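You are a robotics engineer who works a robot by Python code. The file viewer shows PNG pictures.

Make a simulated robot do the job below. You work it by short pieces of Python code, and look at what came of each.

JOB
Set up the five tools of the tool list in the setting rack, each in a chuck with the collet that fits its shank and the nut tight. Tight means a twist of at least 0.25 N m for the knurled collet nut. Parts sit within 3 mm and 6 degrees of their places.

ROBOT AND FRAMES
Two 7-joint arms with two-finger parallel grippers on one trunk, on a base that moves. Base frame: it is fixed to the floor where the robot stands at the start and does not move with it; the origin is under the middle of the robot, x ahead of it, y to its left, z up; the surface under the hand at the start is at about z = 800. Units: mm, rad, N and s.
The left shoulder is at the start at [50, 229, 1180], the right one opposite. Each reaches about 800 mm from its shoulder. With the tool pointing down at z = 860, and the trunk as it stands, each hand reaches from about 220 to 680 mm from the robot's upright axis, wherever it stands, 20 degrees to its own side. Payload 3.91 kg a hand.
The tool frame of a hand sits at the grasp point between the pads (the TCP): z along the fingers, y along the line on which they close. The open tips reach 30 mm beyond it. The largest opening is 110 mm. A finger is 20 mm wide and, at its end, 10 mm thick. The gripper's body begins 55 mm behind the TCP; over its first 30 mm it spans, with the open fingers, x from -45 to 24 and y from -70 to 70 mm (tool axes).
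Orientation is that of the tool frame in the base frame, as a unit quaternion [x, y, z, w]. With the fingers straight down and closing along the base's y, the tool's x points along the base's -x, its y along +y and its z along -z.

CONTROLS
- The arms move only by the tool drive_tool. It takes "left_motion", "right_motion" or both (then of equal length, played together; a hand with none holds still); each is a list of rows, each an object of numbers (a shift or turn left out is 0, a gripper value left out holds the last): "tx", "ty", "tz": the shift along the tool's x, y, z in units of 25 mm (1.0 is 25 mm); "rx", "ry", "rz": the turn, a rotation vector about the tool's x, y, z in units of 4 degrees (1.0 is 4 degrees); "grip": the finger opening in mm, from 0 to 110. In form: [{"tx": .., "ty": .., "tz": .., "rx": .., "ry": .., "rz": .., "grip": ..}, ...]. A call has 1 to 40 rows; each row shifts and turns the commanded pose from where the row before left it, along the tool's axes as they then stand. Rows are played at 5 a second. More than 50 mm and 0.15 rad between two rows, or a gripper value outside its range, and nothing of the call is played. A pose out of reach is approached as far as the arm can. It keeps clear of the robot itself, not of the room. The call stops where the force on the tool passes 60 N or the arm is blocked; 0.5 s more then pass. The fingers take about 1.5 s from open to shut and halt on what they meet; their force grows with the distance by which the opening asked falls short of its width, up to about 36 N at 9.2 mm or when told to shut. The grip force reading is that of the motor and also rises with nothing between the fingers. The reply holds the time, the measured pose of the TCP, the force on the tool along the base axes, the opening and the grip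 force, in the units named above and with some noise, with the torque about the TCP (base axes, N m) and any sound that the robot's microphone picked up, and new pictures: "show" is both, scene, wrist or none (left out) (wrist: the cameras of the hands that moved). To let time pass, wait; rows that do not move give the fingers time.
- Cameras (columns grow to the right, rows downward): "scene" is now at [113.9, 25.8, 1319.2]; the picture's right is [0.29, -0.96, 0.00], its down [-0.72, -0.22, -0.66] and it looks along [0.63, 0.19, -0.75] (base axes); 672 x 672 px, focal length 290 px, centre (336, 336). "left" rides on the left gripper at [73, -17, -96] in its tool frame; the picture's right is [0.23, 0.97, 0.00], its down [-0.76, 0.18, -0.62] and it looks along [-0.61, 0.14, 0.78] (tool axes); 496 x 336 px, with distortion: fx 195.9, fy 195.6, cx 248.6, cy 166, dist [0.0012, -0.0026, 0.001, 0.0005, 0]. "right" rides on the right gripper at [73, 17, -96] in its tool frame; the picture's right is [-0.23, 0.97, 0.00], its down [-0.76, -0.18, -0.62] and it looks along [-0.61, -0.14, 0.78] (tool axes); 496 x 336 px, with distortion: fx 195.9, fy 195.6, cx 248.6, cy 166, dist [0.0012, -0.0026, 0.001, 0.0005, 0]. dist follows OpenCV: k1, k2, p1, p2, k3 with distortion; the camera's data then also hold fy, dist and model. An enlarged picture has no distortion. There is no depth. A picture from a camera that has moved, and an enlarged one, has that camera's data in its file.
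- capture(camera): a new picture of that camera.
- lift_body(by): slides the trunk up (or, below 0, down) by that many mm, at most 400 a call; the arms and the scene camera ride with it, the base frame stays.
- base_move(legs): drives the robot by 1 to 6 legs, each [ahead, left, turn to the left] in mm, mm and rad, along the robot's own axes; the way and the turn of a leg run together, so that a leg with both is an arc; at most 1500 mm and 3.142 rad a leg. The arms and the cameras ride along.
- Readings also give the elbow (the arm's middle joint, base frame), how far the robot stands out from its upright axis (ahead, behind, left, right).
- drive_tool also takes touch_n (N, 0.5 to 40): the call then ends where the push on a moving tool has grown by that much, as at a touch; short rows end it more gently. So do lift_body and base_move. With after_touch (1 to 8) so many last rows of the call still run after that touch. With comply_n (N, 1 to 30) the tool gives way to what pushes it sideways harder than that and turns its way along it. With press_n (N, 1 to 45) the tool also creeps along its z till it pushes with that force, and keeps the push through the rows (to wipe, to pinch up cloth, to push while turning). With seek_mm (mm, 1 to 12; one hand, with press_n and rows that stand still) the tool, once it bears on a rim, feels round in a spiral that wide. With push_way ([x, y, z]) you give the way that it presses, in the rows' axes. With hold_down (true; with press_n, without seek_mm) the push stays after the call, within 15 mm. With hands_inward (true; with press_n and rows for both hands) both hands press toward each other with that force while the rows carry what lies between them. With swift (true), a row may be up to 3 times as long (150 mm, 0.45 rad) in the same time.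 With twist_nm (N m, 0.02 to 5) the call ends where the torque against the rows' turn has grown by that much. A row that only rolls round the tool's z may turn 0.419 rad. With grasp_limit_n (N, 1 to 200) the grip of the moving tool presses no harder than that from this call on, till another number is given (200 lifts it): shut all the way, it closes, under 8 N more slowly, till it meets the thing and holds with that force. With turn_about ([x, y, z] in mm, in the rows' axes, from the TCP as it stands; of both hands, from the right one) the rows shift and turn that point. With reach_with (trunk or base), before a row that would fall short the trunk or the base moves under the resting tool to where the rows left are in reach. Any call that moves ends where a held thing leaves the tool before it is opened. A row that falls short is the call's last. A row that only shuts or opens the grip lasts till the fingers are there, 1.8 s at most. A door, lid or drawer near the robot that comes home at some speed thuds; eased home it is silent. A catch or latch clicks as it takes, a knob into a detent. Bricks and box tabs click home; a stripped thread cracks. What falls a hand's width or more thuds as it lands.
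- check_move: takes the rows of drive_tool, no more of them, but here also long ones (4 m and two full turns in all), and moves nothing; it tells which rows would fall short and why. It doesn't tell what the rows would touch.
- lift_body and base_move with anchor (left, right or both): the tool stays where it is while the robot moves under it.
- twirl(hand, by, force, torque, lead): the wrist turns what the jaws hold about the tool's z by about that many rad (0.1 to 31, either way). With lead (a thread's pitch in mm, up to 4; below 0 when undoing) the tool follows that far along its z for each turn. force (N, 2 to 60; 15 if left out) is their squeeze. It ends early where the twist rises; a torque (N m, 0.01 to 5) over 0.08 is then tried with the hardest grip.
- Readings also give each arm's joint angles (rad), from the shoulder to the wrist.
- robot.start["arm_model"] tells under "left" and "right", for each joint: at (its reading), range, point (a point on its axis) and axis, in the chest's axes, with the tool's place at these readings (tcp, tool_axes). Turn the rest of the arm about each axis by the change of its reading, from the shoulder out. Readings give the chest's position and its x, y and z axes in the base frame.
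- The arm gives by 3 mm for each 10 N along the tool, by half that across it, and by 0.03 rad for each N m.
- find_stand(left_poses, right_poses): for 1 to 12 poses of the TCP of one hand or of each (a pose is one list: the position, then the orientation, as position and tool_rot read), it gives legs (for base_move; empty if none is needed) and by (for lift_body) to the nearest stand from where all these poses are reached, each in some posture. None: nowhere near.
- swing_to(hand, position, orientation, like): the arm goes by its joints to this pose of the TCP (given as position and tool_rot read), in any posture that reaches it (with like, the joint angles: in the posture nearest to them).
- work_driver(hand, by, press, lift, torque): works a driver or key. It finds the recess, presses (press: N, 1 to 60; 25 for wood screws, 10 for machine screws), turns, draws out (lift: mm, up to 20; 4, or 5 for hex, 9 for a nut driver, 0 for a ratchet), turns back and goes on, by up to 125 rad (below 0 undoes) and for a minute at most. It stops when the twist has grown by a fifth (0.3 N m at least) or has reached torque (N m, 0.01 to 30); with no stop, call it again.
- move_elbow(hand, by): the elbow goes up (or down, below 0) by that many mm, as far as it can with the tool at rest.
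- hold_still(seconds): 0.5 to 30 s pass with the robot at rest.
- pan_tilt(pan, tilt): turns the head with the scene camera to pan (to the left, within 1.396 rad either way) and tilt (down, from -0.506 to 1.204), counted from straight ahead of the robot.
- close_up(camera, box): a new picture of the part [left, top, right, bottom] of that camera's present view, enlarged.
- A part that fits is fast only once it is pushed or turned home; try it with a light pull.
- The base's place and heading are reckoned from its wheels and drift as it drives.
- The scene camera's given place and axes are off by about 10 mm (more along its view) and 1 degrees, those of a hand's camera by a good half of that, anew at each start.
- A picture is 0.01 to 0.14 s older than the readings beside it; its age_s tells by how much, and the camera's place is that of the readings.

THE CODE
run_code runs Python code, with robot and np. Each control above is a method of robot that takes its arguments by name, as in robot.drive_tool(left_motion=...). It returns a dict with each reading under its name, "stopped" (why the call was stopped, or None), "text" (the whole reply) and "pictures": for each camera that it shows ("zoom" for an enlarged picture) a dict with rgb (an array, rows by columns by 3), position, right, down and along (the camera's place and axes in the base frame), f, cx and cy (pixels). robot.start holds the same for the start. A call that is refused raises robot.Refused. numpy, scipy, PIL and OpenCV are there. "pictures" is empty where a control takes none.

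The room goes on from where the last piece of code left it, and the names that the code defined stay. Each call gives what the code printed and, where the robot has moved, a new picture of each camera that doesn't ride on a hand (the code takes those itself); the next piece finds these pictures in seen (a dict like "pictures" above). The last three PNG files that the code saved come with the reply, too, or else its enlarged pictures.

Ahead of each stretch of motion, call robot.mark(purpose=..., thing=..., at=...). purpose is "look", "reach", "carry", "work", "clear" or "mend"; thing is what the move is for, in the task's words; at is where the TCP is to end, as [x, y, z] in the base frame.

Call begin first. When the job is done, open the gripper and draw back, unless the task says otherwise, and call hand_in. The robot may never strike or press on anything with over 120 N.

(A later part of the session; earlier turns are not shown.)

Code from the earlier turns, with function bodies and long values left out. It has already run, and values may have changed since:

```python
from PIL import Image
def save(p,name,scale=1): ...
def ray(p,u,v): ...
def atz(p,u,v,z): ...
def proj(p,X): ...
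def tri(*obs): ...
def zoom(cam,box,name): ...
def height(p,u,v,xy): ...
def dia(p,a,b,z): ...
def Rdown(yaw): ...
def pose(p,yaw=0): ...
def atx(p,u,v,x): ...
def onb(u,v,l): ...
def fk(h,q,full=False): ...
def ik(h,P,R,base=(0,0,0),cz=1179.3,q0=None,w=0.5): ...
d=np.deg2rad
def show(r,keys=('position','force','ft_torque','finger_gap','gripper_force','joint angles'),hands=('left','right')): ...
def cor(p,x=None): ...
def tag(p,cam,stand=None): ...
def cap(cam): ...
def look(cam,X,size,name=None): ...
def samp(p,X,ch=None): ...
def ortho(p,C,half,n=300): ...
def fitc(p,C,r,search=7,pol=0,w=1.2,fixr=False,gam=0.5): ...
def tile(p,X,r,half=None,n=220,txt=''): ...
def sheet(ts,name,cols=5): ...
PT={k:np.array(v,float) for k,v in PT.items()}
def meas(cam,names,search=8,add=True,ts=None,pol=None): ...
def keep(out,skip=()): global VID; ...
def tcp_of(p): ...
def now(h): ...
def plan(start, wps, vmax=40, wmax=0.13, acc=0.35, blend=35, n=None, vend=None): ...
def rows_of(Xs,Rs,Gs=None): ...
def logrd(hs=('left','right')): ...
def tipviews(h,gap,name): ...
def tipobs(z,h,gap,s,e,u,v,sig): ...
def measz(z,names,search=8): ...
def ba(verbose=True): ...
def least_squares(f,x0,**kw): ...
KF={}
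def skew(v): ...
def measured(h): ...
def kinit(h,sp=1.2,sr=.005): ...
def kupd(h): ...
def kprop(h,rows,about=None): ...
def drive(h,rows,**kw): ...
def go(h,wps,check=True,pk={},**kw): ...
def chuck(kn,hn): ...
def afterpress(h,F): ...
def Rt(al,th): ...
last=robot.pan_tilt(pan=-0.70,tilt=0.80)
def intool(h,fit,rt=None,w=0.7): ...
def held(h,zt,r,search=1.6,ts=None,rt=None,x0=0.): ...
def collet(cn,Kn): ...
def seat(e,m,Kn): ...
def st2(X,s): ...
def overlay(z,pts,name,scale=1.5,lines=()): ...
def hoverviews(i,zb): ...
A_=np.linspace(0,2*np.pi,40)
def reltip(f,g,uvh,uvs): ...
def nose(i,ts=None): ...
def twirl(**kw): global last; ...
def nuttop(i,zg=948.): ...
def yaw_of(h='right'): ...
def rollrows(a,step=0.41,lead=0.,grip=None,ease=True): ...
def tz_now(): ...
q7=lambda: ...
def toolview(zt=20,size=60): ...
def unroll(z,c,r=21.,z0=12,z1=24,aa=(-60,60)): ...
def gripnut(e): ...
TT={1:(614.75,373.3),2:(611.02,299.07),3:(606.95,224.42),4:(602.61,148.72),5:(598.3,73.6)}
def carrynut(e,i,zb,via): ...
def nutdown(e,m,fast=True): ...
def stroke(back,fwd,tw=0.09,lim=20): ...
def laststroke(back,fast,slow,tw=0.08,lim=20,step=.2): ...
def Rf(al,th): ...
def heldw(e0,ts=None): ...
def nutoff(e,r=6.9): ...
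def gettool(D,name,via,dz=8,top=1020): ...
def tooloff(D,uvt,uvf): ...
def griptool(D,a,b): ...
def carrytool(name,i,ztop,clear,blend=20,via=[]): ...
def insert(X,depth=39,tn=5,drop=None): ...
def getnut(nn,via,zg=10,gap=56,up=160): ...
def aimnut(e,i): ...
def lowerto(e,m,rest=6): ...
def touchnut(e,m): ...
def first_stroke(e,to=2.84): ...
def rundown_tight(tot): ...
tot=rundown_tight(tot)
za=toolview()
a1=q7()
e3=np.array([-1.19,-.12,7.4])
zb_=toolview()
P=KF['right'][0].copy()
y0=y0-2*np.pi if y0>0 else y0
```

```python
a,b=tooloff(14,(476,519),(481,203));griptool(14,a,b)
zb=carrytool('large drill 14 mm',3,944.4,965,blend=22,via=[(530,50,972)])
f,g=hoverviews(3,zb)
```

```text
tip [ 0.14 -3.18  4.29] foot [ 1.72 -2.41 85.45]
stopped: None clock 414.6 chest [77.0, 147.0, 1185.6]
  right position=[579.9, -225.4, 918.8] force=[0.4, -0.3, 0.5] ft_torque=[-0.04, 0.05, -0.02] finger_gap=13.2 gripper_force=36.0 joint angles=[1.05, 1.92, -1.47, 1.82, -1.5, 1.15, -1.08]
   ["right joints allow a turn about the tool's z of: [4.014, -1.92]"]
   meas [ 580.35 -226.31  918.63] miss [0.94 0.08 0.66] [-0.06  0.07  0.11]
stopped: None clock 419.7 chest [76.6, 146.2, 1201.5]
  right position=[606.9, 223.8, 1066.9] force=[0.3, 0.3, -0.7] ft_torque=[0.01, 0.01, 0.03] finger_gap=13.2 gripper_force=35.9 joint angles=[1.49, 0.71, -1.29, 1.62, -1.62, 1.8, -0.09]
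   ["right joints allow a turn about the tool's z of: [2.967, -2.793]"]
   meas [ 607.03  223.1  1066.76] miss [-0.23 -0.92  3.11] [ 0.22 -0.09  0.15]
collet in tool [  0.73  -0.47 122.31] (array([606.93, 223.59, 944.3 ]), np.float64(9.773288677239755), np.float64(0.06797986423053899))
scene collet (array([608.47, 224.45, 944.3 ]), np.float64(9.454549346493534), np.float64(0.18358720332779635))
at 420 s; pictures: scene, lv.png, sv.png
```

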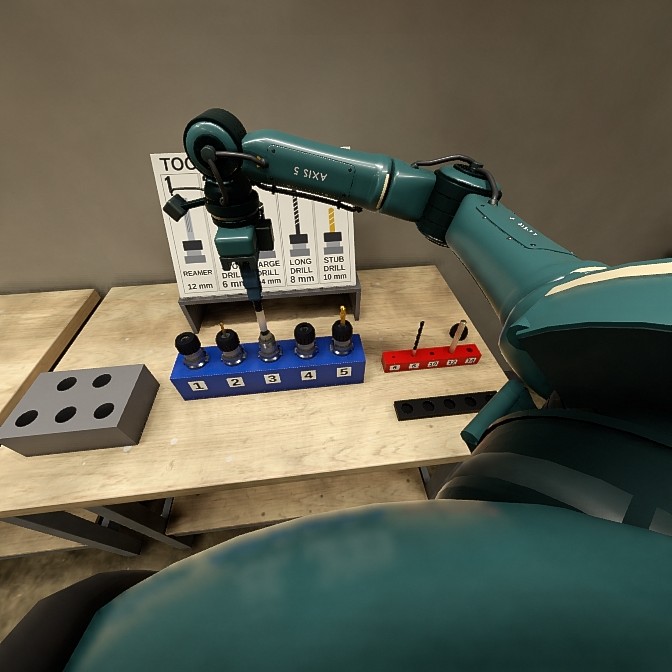

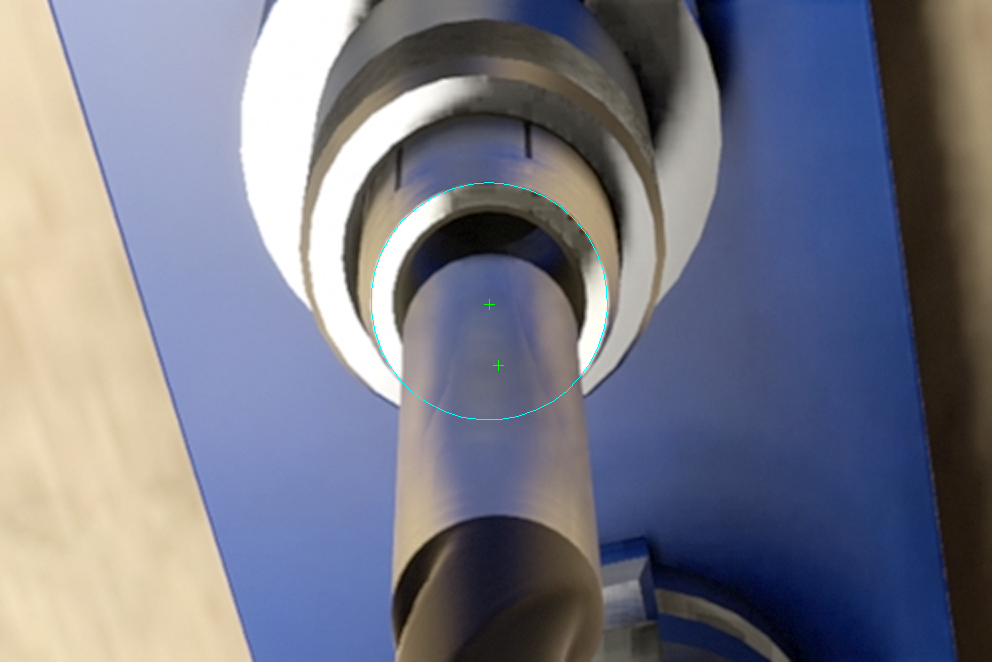

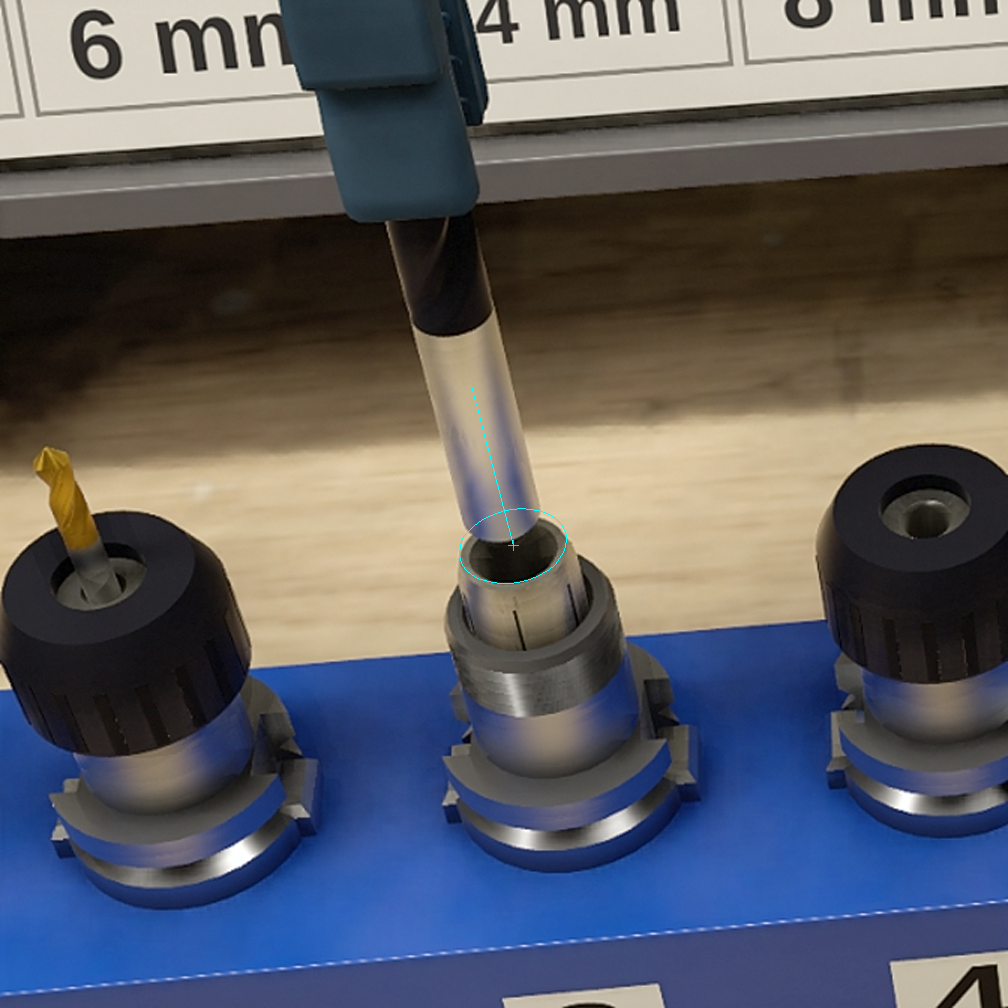

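```python
g=(atz(g[3],513.5/1.5,553.5/1.5,944.3),g[1],g[2],g[3]);print(g[0])
X=reltip(f,g,(490.5,336),(501.5,516))
assert np.abs(X[:2]).max()<2.5
z0,dep=insert(X)
overlay(look('right',PT['C3'],60,'lv'),[],'lv.png',1.5);cap('scene');overlay(look('scene',PT['C3']+[0,0,15],70,'sv'),[],'sv.png',1)
```

```text
[606.43 224.4  944.3 ]
end rel. to bore [0.29 0.58 9.44] [0.1, 0.1] in tool [  1.35  -0.2  112.88]
stopped: stopped in row 14 (right hand): the force on the tool changed by as much as was asked; the commanded pose now lies on the row's line, as far along as the tool got clock 423.4 chest [76.5, 146.2, 1201.4]
  right position=[608.6, 224.4, 1020.4] force=[0.1, 1.0, 0.1] ft_torque=[0.0, -0.05, -0.01] finger_gap=13.2 gripper_force=36.2 joint angles=[1.41, 0.72, -1.32, 1.63, -1.68, 1.72, -0.1]
   ["right joints allow a turn about the tool's z of: [3.142, -2.793]", "stopped in row 14 (right hand): the force on the tool changed by as much as was asked; the commanded pose now lies on the row's line, as far along as the tool got"]
   meas [ 608.52  223.14 1019.9 ] miss [1.78 0.35 2.74] [ 0.13 -0.11  0.19]
depth 37.42330996217197
at 423 s; pictures: scene, lv.png, sv.png
```

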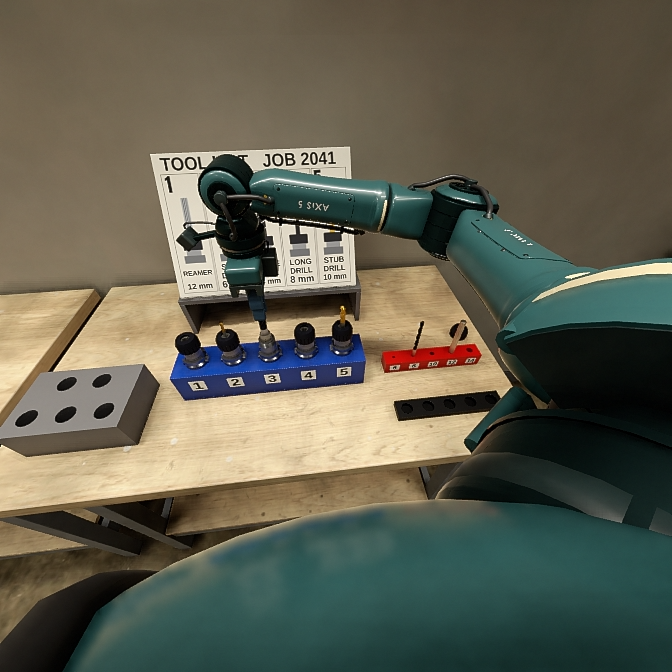

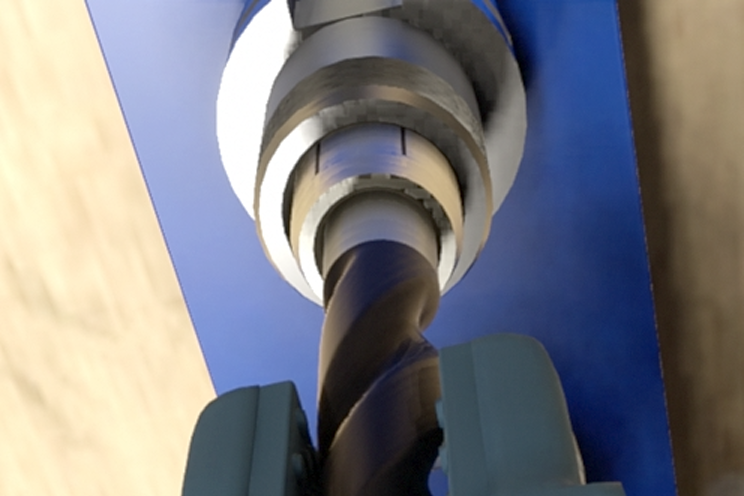

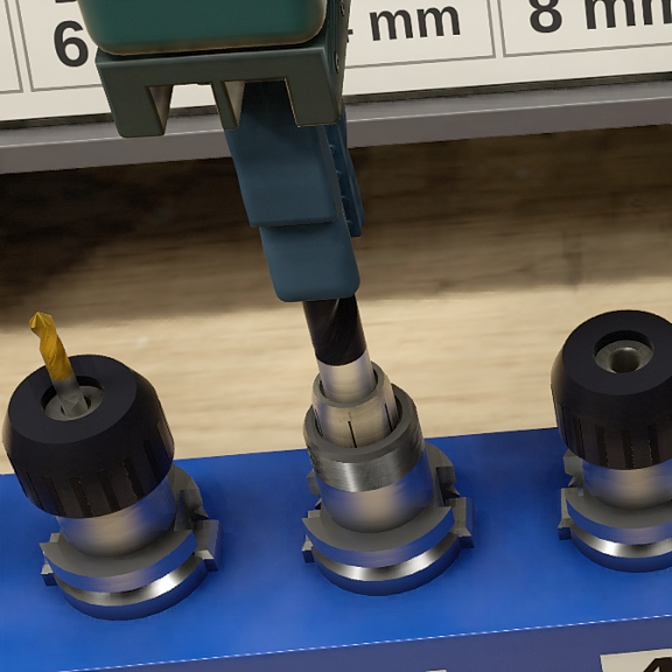

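```python
P=KF['right'][0].copy()
robot.mark(purpose='clear',thing='large drill 14 mm',at=[P[0],P[1],1060])
drive('right',[dict(grip=32)])
e=getnut('n3',[((P[0],P[1],1065),None,None),((640,-60,1055),None,None)],zg=14,up=150)
e=gripnut(e)
cap('scene');z=look('scene',np.r_[TT[3],985],90,'sv');overlay(z,[np.r_[TT[3],1015]],'sv.png',1.3)
```

```text
stopped: None clock 423.9 chest [76.5, 146.2, 1201.5]
  right position=[608.5, 224.4, 1020.3] force=[-0.2, 0.7, -0.8] ft_torque=[0.02, 0.0, -0.01] finger_gap=32.4 gripper_force=0.1 joint angles=[1.41, 0.72, -1.32, 1.63, -1.68, 1.72, -0.1]
   ["right joints allow a turn about the tool's z of: [3.142, -2.793]"]
stopped: None clock 428.3 chest [76.1, 144.8, 1189.8]
  right position=[660.2, -245.2, 840.6] force=[0.4, -0.5, -0.7] ft_torque=[-0.05, 0.02, -0.01] finger_gap=56.4 gripper_force=0.2 joint angles=[1.0, 1.58, -1.57, 1.33, -1.41, 1.03, -1.28]
   ["right joints allow a turn about the tool's z of: [4.189, -1.745]"]
   meas [ 660.28 -245.79  839.58] miss [1.27 0.67 0.52] [0.28 0.09 0.02]
right n3 [ 658.81 -244.99  825.06] d [-1.    1.76] r 16.83 e 0.03
in tool [ 0.84 -1.68 14.07]
stopped: None clock 429.3 chest [76.1, 144.8, 1189.8]
  right position=[658.1, -246.0, 839.7] force=[0.0, -0.5, -0.5] ft_torque=[0.01, 0.03, -0.02] finger_gap=40.4 gripper_force=35.9 joint angles=[1.0, 1.59, -1.57, 1.34, -1.41, 1.02, -1.28]
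   ["right joints allow a turn about the tool's z of: [4.189, -1.745]"]
   meas [ 658.37 -246.13  839.33] miss [-0.22 -0.88  0.02] [0.18 0.08 0.12]
held [ 0.03 -0.16 13.87] r 16.99 e 0.03
at 429 s; pictures: scene, s.png, sv.png
```

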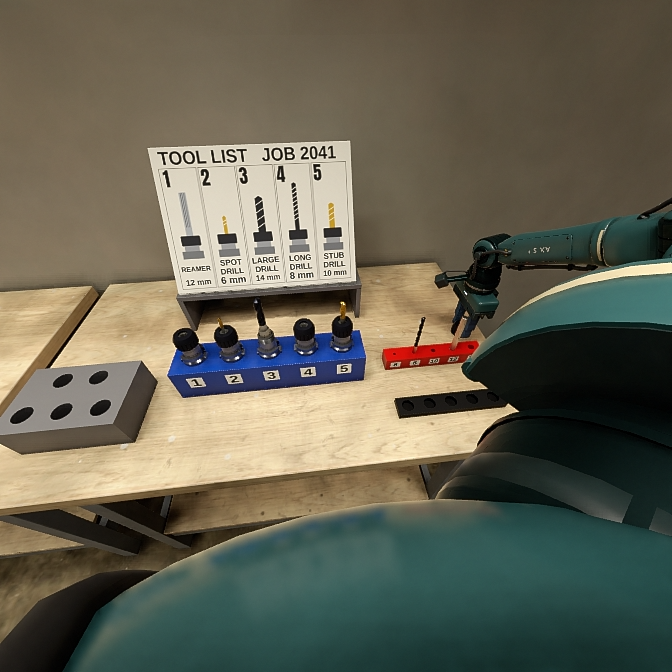

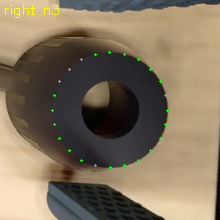

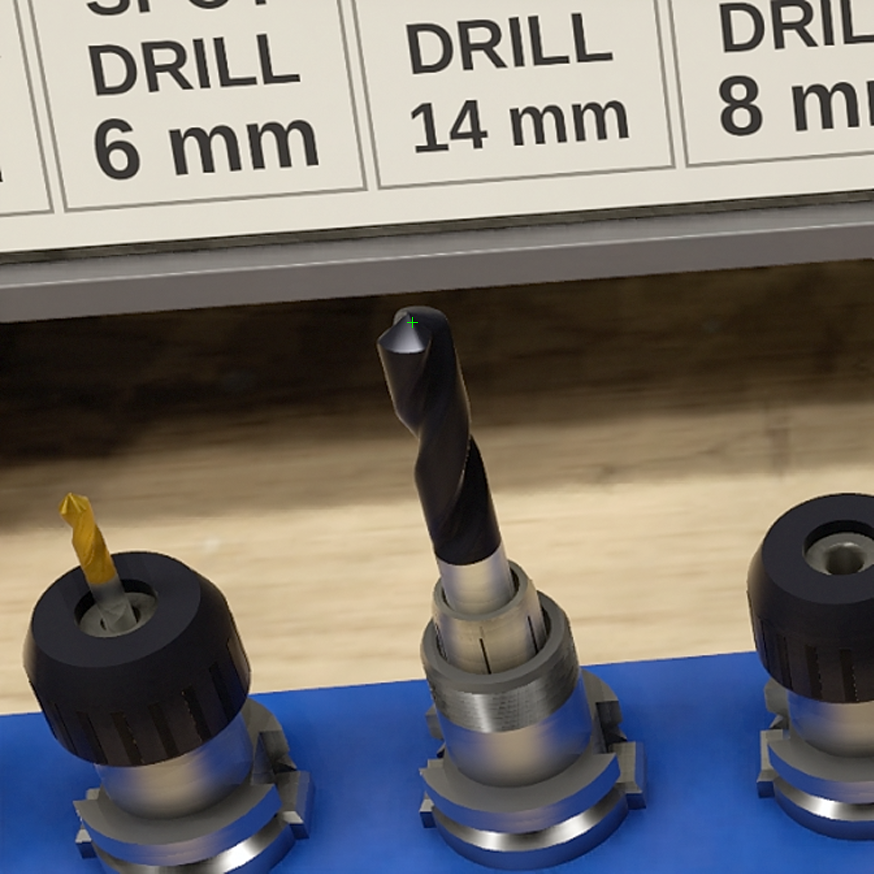

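```python
e,mn,mf=carrynut(e,3,1022,[((650,-20,1080),None,None)])
cap('scene');overlay(look('scene',np.r_[TT[3],1010],70,'sv'),[],'sv.png',1.3)
```

```text
stopped: None clock 434.2 chest [77.1, 145.7, 1192.3]
  right position=[607.9, 223.8, 1062.9] force=[0.1, 0.5, -1.1] ft_torque=[0.04, 0.02, 0.02] finger_gap=40.4 gripper_force=35.6 joint angles=[1.55, 0.72, -1.35, 1.61, -1.58, 1.78, -0.09]
   ["right joints allow a turn about the tool's z of: [2.967, -2.793]"]
   meas [ 608.52  223.15 1062.37] miss [ 0.91 -0.93  0.5 ] [0.05 0.1  0.02]
held [ 0.17 -0.13 13.72] r 16.98 e 0.04
via neighbour nut [ -0.12  -0.97 131.57] (np.float64(17.036552412128135), np.float64(0.021310232482395136))
via flange [  0.35  -0.94 131.57] (np.float64(23.08380975431202), np.float64(0.08890753510361632))
at 434 s; pictures: scene, s.png, sv.png
```

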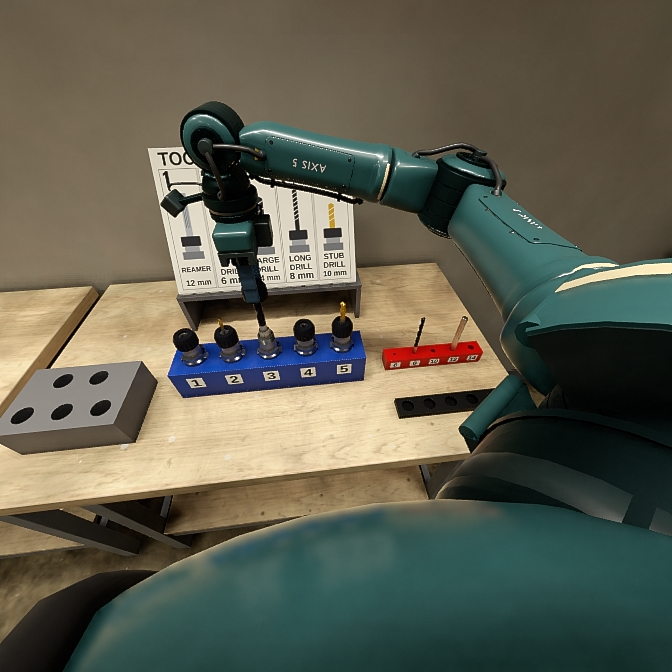

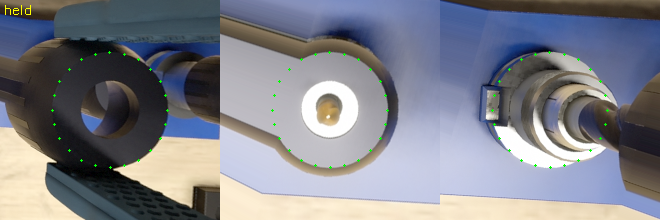

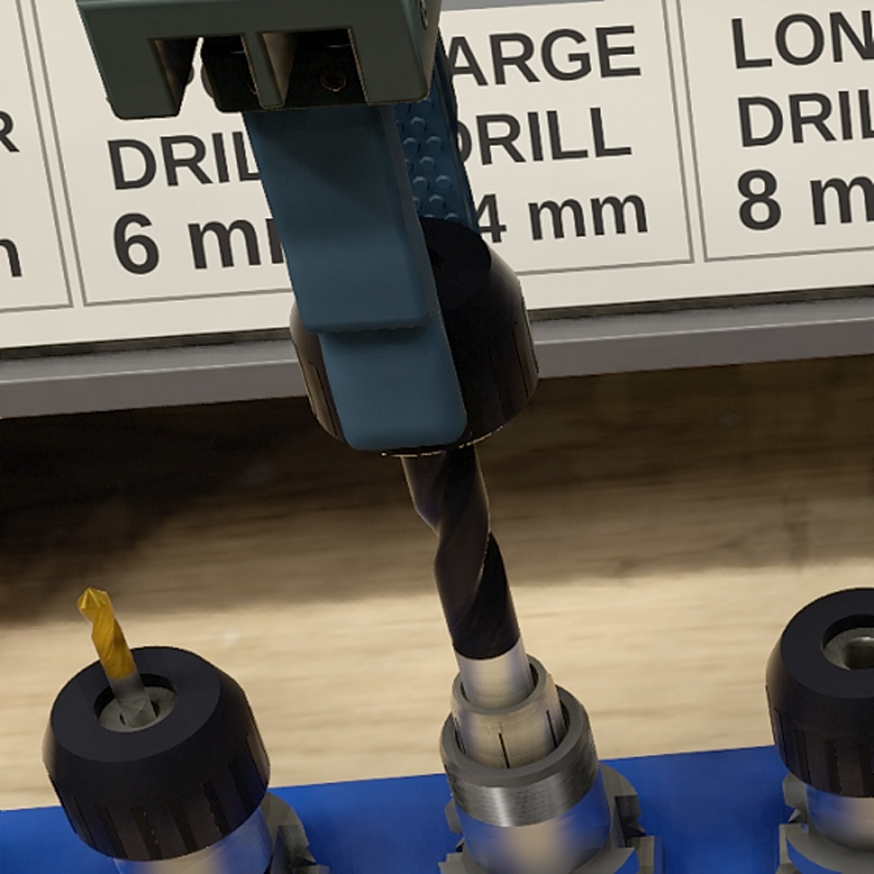

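```python
m=(mn+mf)/2;P,R=KF['right'][:2];P=P.copy();t=P+R.apply((m-e)*[.9,1,0]);gap=m[2]-(e[2]+26)
go('right',[((t[0],t[1],P[2]-8),None,None),((t[0],t[1],P[2]-gap+6),None,None)],pk=dict(vmax=5,acc=1,blend=4),touch_n=5)
e,mn,mf=aimnut(e,3)
```

```text
stopped: None clock 438.3 chest [77.1, 145.7, 1192.3]
  right position=[606.7, 224.1, 976.1] force=[-1.0, -0.5, -1.4] ft_torque=[0.01, -0.02, 0.0] finger_gap=40.4 gripper_force=36.1 joint angles=[1.4, 0.73, -1.41, 1.63, -1.7, 1.62, -0.09]
   ["right joints allow a turn about the tool's z of: [3.142, -2.793]"]
   meas [606.8  223.38 975.47] miss [-0.58 -0.13 -0.86] [0.03 0.06 0.07]
held [ 0.2  -0.14 13.64] r 16.97 e 0.06
via neighbour nut [-0.65  0.25 44.67] (np.float64(16.960544496407202), np.float64(0.033872215534307804))
via flange [-0.22  0.33 44.67] (np.float64(23.08561031248447), np.float64(0.06752207991804976))
at 438 s; pictures: scene, s.png
```

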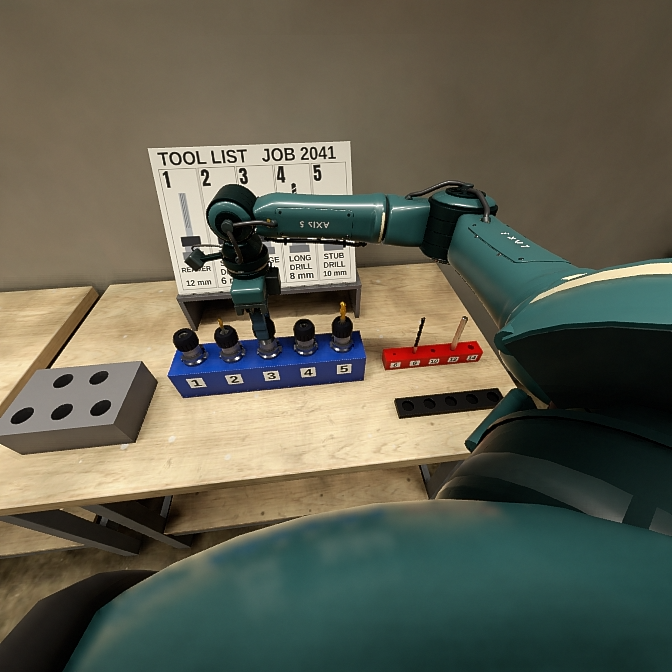

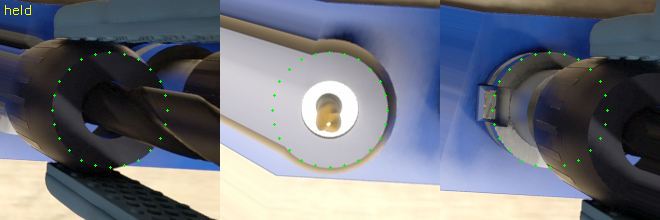

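```python
z0,dep=touchnut(e,(mn+mf)/2)
robot.mark(purpose='work',thing='collet nut',at=[607,224,963])
tot=first_stroke(e);print('total',tot,'rim below nose',z0-measured('right')[0][2])
cap('scene');overlay(look('scene',np.r_[TT[3],985],100,'sv'),[],'sv.png',1.3)
```

```text
stopped: stopped in row 5 (right hand): the force on the tool changed by as much as was asked; the commanded pose now lies on the row's line, as far along as the tool got clock 439.9 chest [77.1, 145.7, 1192.3]
  right position=[606.9, 222.5, 971.8] force=[0.4, 0.8, -0.8] ft_torque=[-0.02, 0.03, 0.02] finger_gap=40.4 gripper_force=36.0 joint angles=[1.39, 0.73, -1.41, 1.62, -1.7, 1.61, -0.1]
   ["right joints allow a turn about the tool's z of: [3.142, -2.793]", "stopped in row 5 (right hand): the force on the tool changed by as much as was asked; the commanded pose now lies on the row's line, as far along as the tool got"]
   meas [607.43 222.38 971.48] miss [-0.08 -0.48  9.43] [0.02 0.06 0.01]
nut rim below the nose by -1.0391907639033207
stopped: None clock 442.3 chest [76.9, 145.7, 1192.3]
  right position=[607.2, 224.5, 963.8] force=[0.6, 0.9, 3.7] ft_torque=[-0.04, 0.13, 0.02] finger_gap=40.3 gripper_force=35.7 joint angles=[1.26, 0.7, -1.25, 1.62, -1.8, 1.7, 2.83]
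   ["right joints allow a turn about the tool's z of: [0.175, -5.76]"]
   meas [606.98 224.67 964.77] miss [-0.05  1.31 -6.65] [ 0.11 -0.02 -0.34]
total 2.929 rim below nose 5.667226192422049
at 442 s; pictures: scene, sv.png
```

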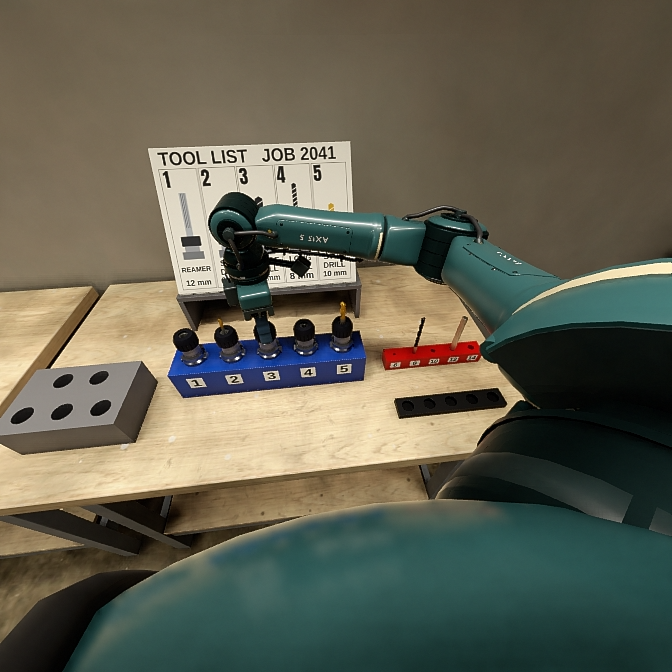

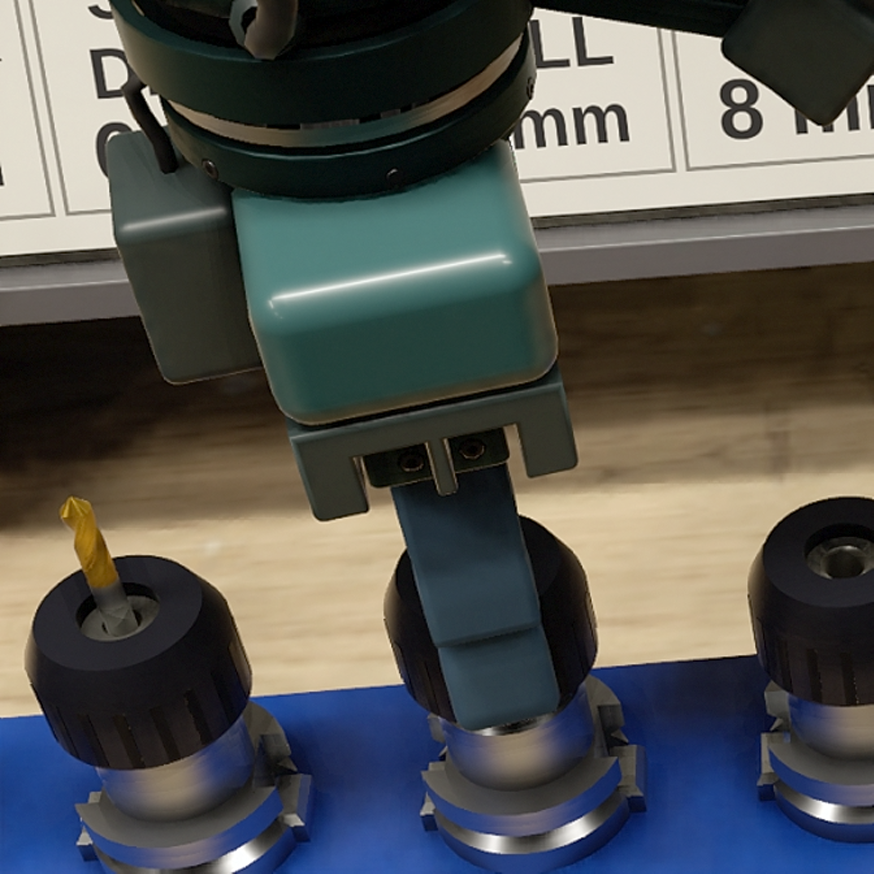

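```python
def regrip(up,lim):
    drive('right',[dict(grip=49,tz=-up/25)]+rollrows(-(q7()+2.87))+[dict(grip=0)],grasp_limit_n=lim)
def fwd(a,tw=.09):
    a0=q7();drive('right',rollrows(a,lead=1.5),twist_nm=tw)
    if last['stopped']: kinit('right',1,.005)
    return q7()-a0
regrip(2.0,20);tot+=fwd(5.74);print('total',tot);assert not last['stopped']
zz_=measured('right')[0][2];regrip(float(np.clip(964.3-zz_,0,2.5)),20);tot+=fwd(5.74);print('total',tot);assert not last['stopped']
print(held('right',13.5,16.95,search=3),measured('right')[0])
```

```text
stopped: None clock 446.7 chest [77.3, 145.7, 1190.4]
  right position=[606.8, 224.9, 964.4] force=[-0.1, 0.3, 0.0] ft_torque=[-0.01, 0.0, -0.01] finger_gap=40.4 gripper_force=17.5 joint angles=[1.42, 0.73, -1.48, 1.62, -1.68, 1.57, -2.85]
   ["right joints allow a turn about the tool's z of: [5.934, 0.0]"]
   meas [607.25 224.27 964.46] miss [ 0.22  0.59 -1.14] [-0.13  0.03 -0.17]
stopped: None clock 450.7 chest [76.7, 146.0, 1189.4]
  right position=[607.8, 224.1, 964.2] force=[2.8, -0.4, -0.8] ft_torque=[0.02, -0.03, 0.07] finger_gap=40.4 gripper_force=17.1 joint angles=[1.26, 0.7, -1.25, 1.62, -1.8, 1.7, 2.87]
   ["right joints allow a turn about the tool's z of: [0.175, -5.76]"]
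   meas [606.57 223.91 964.08] miss [-0.51  0.1   0.88] [-0.19 -0.18 -0.14]
total 8.65
stopped: None clock 455.5 chest [77.2, 146.1, 1195.4]
  right position=[607.7, 223.9, 964.7] force=[0.3, -0.8, 0.0] ft_torque=[0.02, -0.01, 0.0] finger_gap=40.4 gripper_force=17.7 joint angles=[1.41, 0.73, -1.48, 1.63, -1.69, 1.56, -2.85]
   ["right joints allow a turn about the tool's z of: [5.934, 0.0]"]
   meas [607.19 223.65 964.38] miss [ 0.16 -0.17  0.74] [ 0.16 -0.22 -0.18]
stopped: None clock 459.3 chest [76.4, 145.5, 1193.9]
  right position=[606.5, 223.6, 963.1] force=[0.2, -0.5, -0.6] ft_torque=[0.0, 0.0, 0.04] finger_gap=40.7 gripper_force=17.0 joint angles=[1.24, 0.7, -1.24, 1.62, -1.81, 1.69, 2.86]
   ["right joints allow a turn about the tool's z of: [0.175, -5.76]"]
   meas [606.97 223.24 963.22] miss [-0.1  -0.56  0.68] [ 0.08 -0.05 -0.24]
total 14.364
held [-0.64 -0.05 13.43] r 16.97 e 0.05
[-0.64 -0.05 13.43] [606.97 223.24 963.22]
at 459 s; pictures: scene, 960_zoom.png
```

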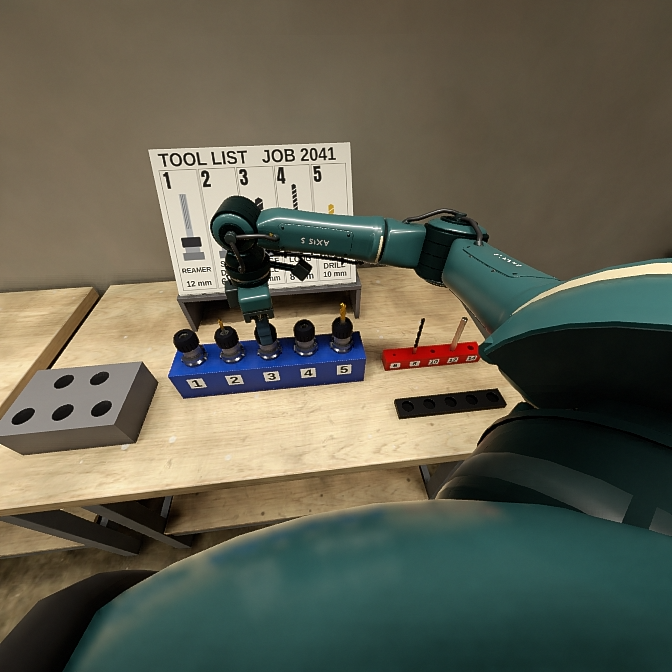

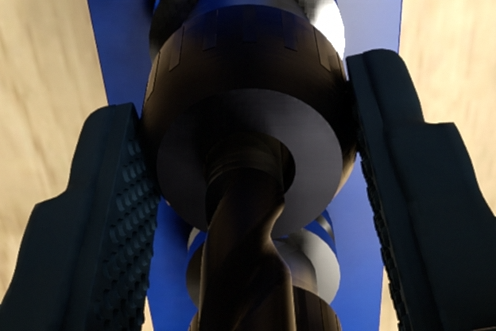

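```python
regrip(1.0,200);a=q7();room=2.9-a
drive('right',rollrows(4.1,lead=1.5)+rollrows(room-4.1,.1,lead=1.5,ease=False),twist_nm=0.5)
if last['stopped']: kinit('right',1,.005)
tot+=q7()-a;print('total',tot,'torque',tz_now())
print(held('right',14,16.95,search=3),measured('right')[0])
```

```text
stopped: None clock 464.0 chest [76.1, 145.7, 1192.8]
  right position=[607.6, 224.4, 963.1] force=[0.5, 0.1, 0.6] ft_torque=[0.02, -0.01, -0.01] finger_gap=40.4 gripper_force=35.7 joint angles=[1.42, 0.73, -1.48, 1.62, -1.68, 1.56, -2.85]
   ["right joints allow a turn about the tool's z of: [5.934, -0.175]"]
   meas [608.24 224.05 963.13] miss [ 1.19  0.33 -0.56] [ 0.18 -0.02  0.15]
stopped: None clock 471.5 chest [76.4, 146.5, 1191.5]
  right position=[608.0, 224.0, 962.7] force=[-2.1, 0.2, -0.2] ft_torque=[0.01, -0.03, 0.36] finger_gap=40.1 gripper_force=35.5 joint angles=[1.25, 0.7, -1.25, 1.62, -1.8, 1.7, 2.87]
   ["right joints allow a turn about the tool's z of: [0.175, -5.76]"]
   meas [607.43 224.31 963.41] miss [0.23 0.55 1.19] [-0.13  0.25  0.65]
total 20.080000000000002 torque 0.36
held [-0.07  0.05 14.35] r 16.88 e 0.04
[-0.07  0.05 14.35] [607.43 224.31 963.41]
at 472 s; pictures: scene, 968_zoom.png
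```

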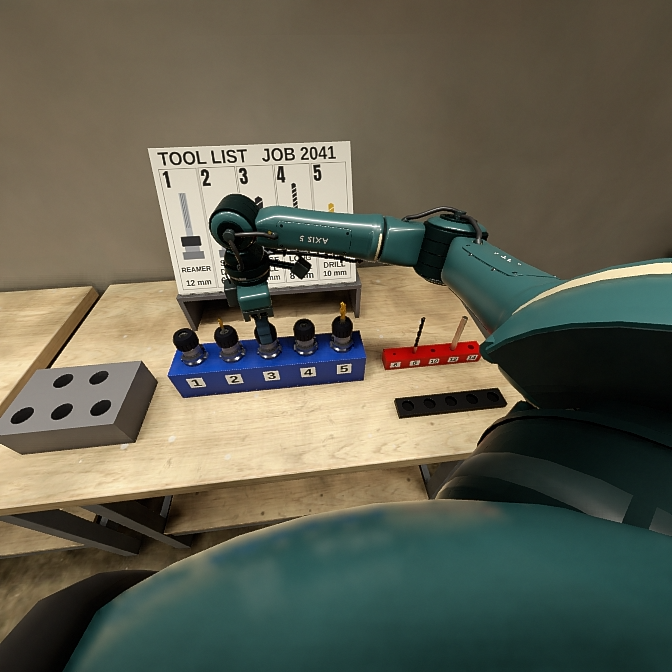

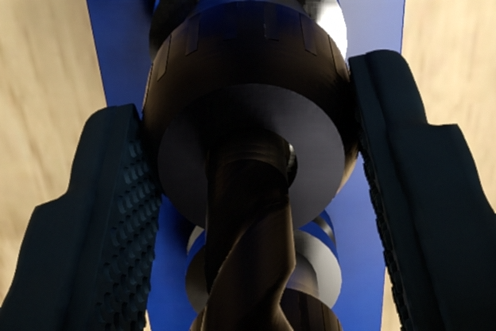

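```python
drive('right',rollrows(.08,.03,lead=1.5,ease=False),twist_nm=0.3)
print(q7(),tz_now())
```

```text
stopped: None clock 472.4 chest [76.6, 146.5, 1191.5]
  right position=[607.9, 224.0, 962.7] force=[-0.7, 0.3, 0.3] ft_torque=[0.02, 0.0, 0.39] finger_gap=40.1 gripper_force=34.9 joint angles=[1.25, 0.7, -1.24, 1.62, -1.81, 1.7, 2.95]
   ["right joints allow a turn about the tool's z of: [0.0, -5.934]"]
   meas [608.15 223.78 962.66] miss [ 0.93 -0.02  0.3 ] [-0.17  0.19  0.66]
2.946 0.39
at 472 s; pictures: scene
```

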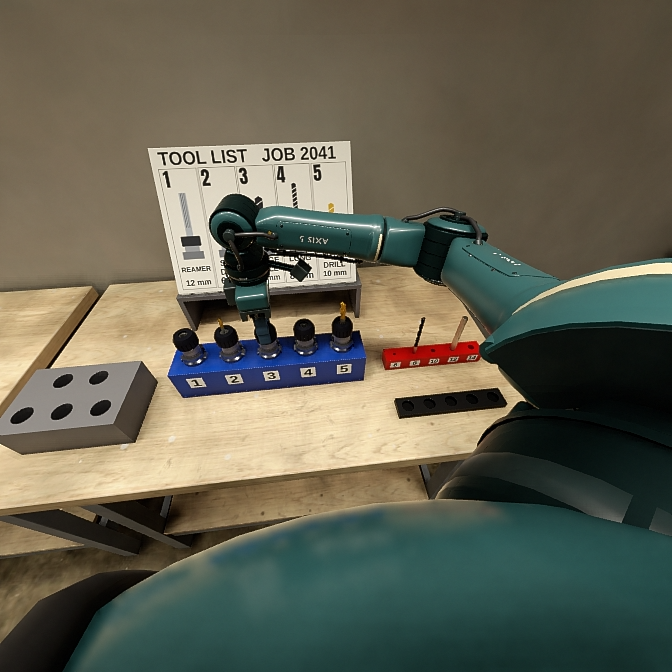

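```python
P=KF['right'][0].copy();y0=yaw_of();y0=y0-2*np.pi if y0>0 else y0;print(np.rad2deg(y0))
robot.mark(purpose='clear',thing='collet nut',at=[P[0],P[1],1070])
drive('right',[dict(grip=54,tz=-1/25)])
gettool(12,'reamer 12 mm',[((P[0],P[1],1078),Rdown(y0+d(35)),None)],dz=2,top=1050)
cap('scene');overlay(look('scene',np.r_[TT[3],970],130,'sv'),[],'sv.png',1)
```

```text
-269.66552748132267
stopped: None clock 473.0 chest [76.6, 146.5, 1191.5]
  right position=[608.0, 223.9, 962.7] force=[0.4, -0.4, -0.1] ft_torque=[0.02, 0.03, -0.02] finger_gap=53.7 gripper_force=0.1 joint angles=[1.25, 0.7, -1.24, 1.62, -1.81, 1.7, 2.96]
   ["right joints allow a turn about the tool's z of: [0.0, -5.934]"]
   meas [607.73 223.33 962.62] miss [ 0.43 -0.47 -0.78] [-0.15  0.23  0.06]
stopped: None clock 479.2 chest [76.6, 147.1, 1177.9]
  right position=[583.1, -181.0, 932.7] force=[0.0, 0.7, 1.0] ft_torque=[0.01, 0.01, 0.0] finger_gap=30.1 gripper_force=0.0 joint angles=[1.28, 1.87, -1.54, 1.91, -1.57, 1.31, -0.94]
   ["right joints allow a turn about the tool's z of: [3.84, -1.92]"]
   meas [ 583.16 -181.75  932.14] miss [0.05 0.23 1.69] [-0.03  0.01 -0.03]
at 479 s; pictures: scene, lv.png, sv.png
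```

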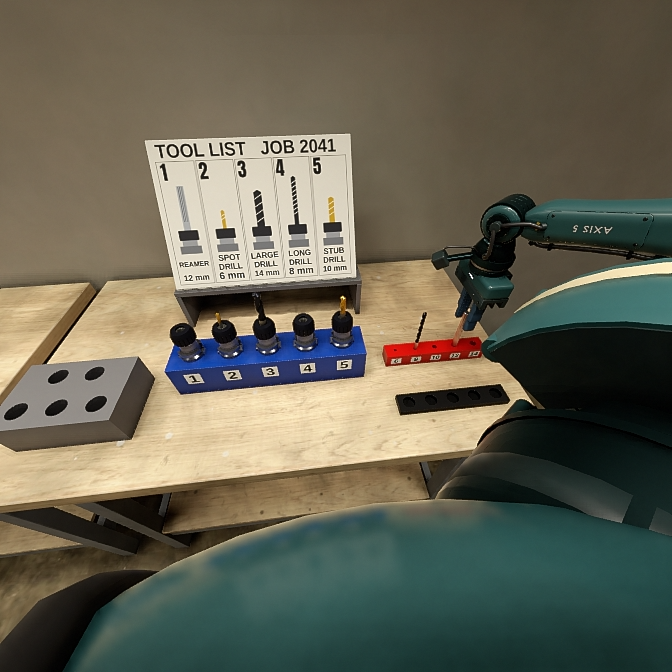

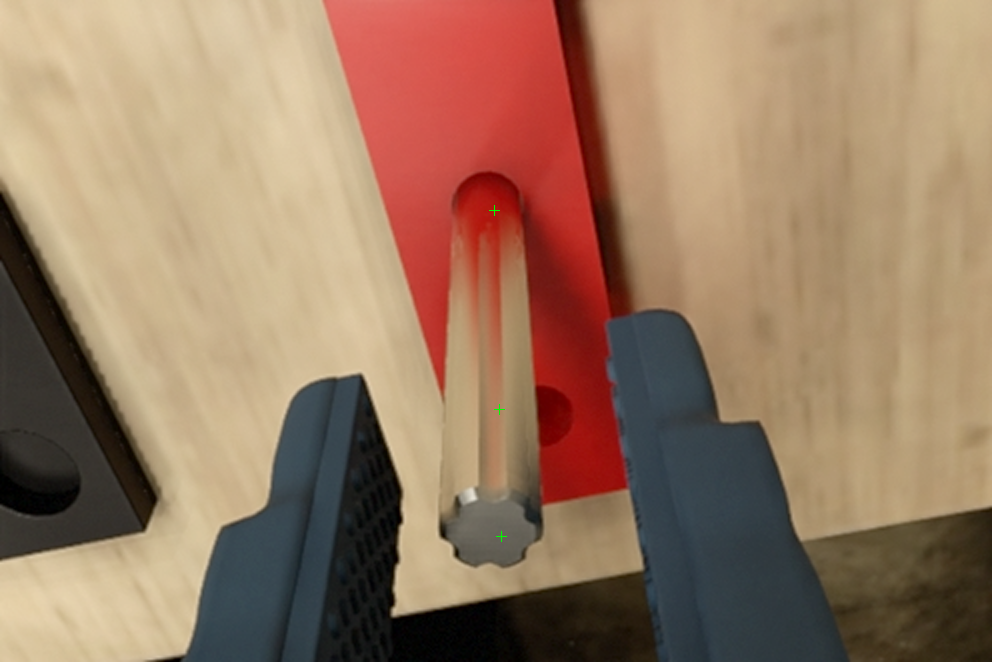

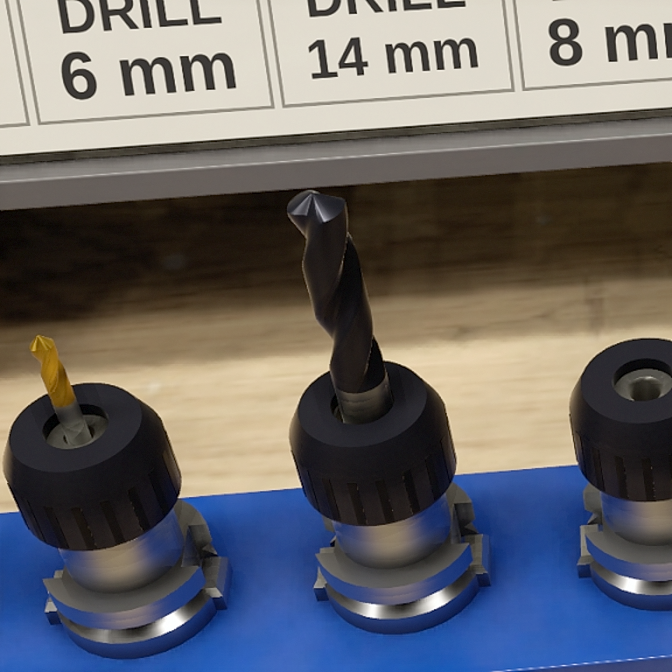

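```python
a,b=tooloff(12,(491.5,531),(487,204))
# where the bore lies within the nuts of 1 and 4, while the view is free
for i,r in ((1,6.9),(4,4.9)):
    N=np.r_[TT[i],948];z=look('scene',N,50);f1=fitc(z,N,16.95,3,w=.6,fixr=True);f2=fitc(z,N-[0,0,3.6],r,2.5,w=.5,fixr=True);print(i,f1,f2,(f2[0]-f1[0])[:2])
griptool(12,a,b)
zb=carrytool('reamer 12 mm',1,948,966,blend=22,via=[(528,40,972),(545,345,972)])
def hovernut(i,zb,r):
    P,R=now('right');C=np.r_[TT[i],948];circ=np.stack([np.cos(A_),np.sin(A_),0*A_],1)
    z=look('right',(C+P+R.apply([0,0,zb]))/2,50,'lv');f=(*fitc(z,C,16.95,4,w=.6,fixr=True),z);print('nut in tool',intool('right',f),f[:3])
    overlay(z,[P+R.apply([0,0,zb]),f[0]],'lv.png',2,lines=[f[0]+16.95*circ,f[0]-[0,0,3.6]+r*circ])
    cap('scene');z=look('scene',C+[0,0,10],60,'sv');g=(*fitc(z,C,16.95,3,w=.6,fixr=True),z);print('scene nut',g[:3])
    overlay(z,[g[0]],'sv.png',1.5,lines=[g[0]+16.95*circ,np.array([g[0],g[0]+[0,0,40]])])
    return f,g
f,g=hovernut(1,zb,6.9)
```

```text
tip [ 0.25 -1.15  3.13] foot [ 1.43 -1.05 99.58]
1 (array([614.59, 372.94, 948.  ]), np.float64(16.92012353545288), np.float64(0.044284184760655626)) (array([616.05, 373.62, 944.4 ]), np.float64(6.8846016978644125), np.float64(0.18173143881138573)) [1.46 0.67]
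4 (array([601.5 , 148.65, 948.  ]), np.float64(16.92089249956398), np.float64(0.032865903536778936)) (array([601.41, 148.64, 944.4 ]), np.float64(4.506219103444027), np.float64(0.07303995663726498)) [-0.09 -0.01]
stopped: None clock 480.2 chest [76.6, 147.0, 1177.9]
  right position=[582.9, -180.9, 931.8] force=[-0.2, -0.5, 0.6] ft_torque=[-0.01, 0.02, 0.01] finger_gap=11.1 gripper_force=36.2 joint angles=[1.27, 1.87, -1.54, 1.92, -1.57, 1.31, -0.93]
   ["right joints allow a turn about the tool's z of: [3.84, -1.92]"]
   meas [ 582.79 -180.87  932.34] miss [0.57 0.54 1.22] [ 0.03 -0.   -0.06]
stopped: None clock 485.1 chest [76.6, 146.6, 1180.4]
  right position=[614.6, 374.8, 1081.3] force=[-0.5, -0.6, -1.2] ft_torque=[0.02, -0.02, -0.03] finger_gap=11.0 gripper_force=35.7 joint angles=[1.7, 0.2, -1.48, 0.97, -1.53, 1.74, -0.19]
   ["right joints allow a turn about the tool's z of: [3.142, -2.793]"]
   meas [ 614.47  374.27 1080.83] miss [-0.58  1.37  0.32] [ 0.03 -0.07 -0.04]
nut in tool [ -0.14   1.36 132.37] (array([616.01, 373.66, 948.  ]), np.float64(16.87011556171885), np.float64(0.053972202892865896))
scene nut (array([614.71, 373.01, 948.  ]), np.float64(16.92104826419847), np.float64(0.060108431064363387))
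at 485 s; pictures: scene, lv.png, sv.png
```

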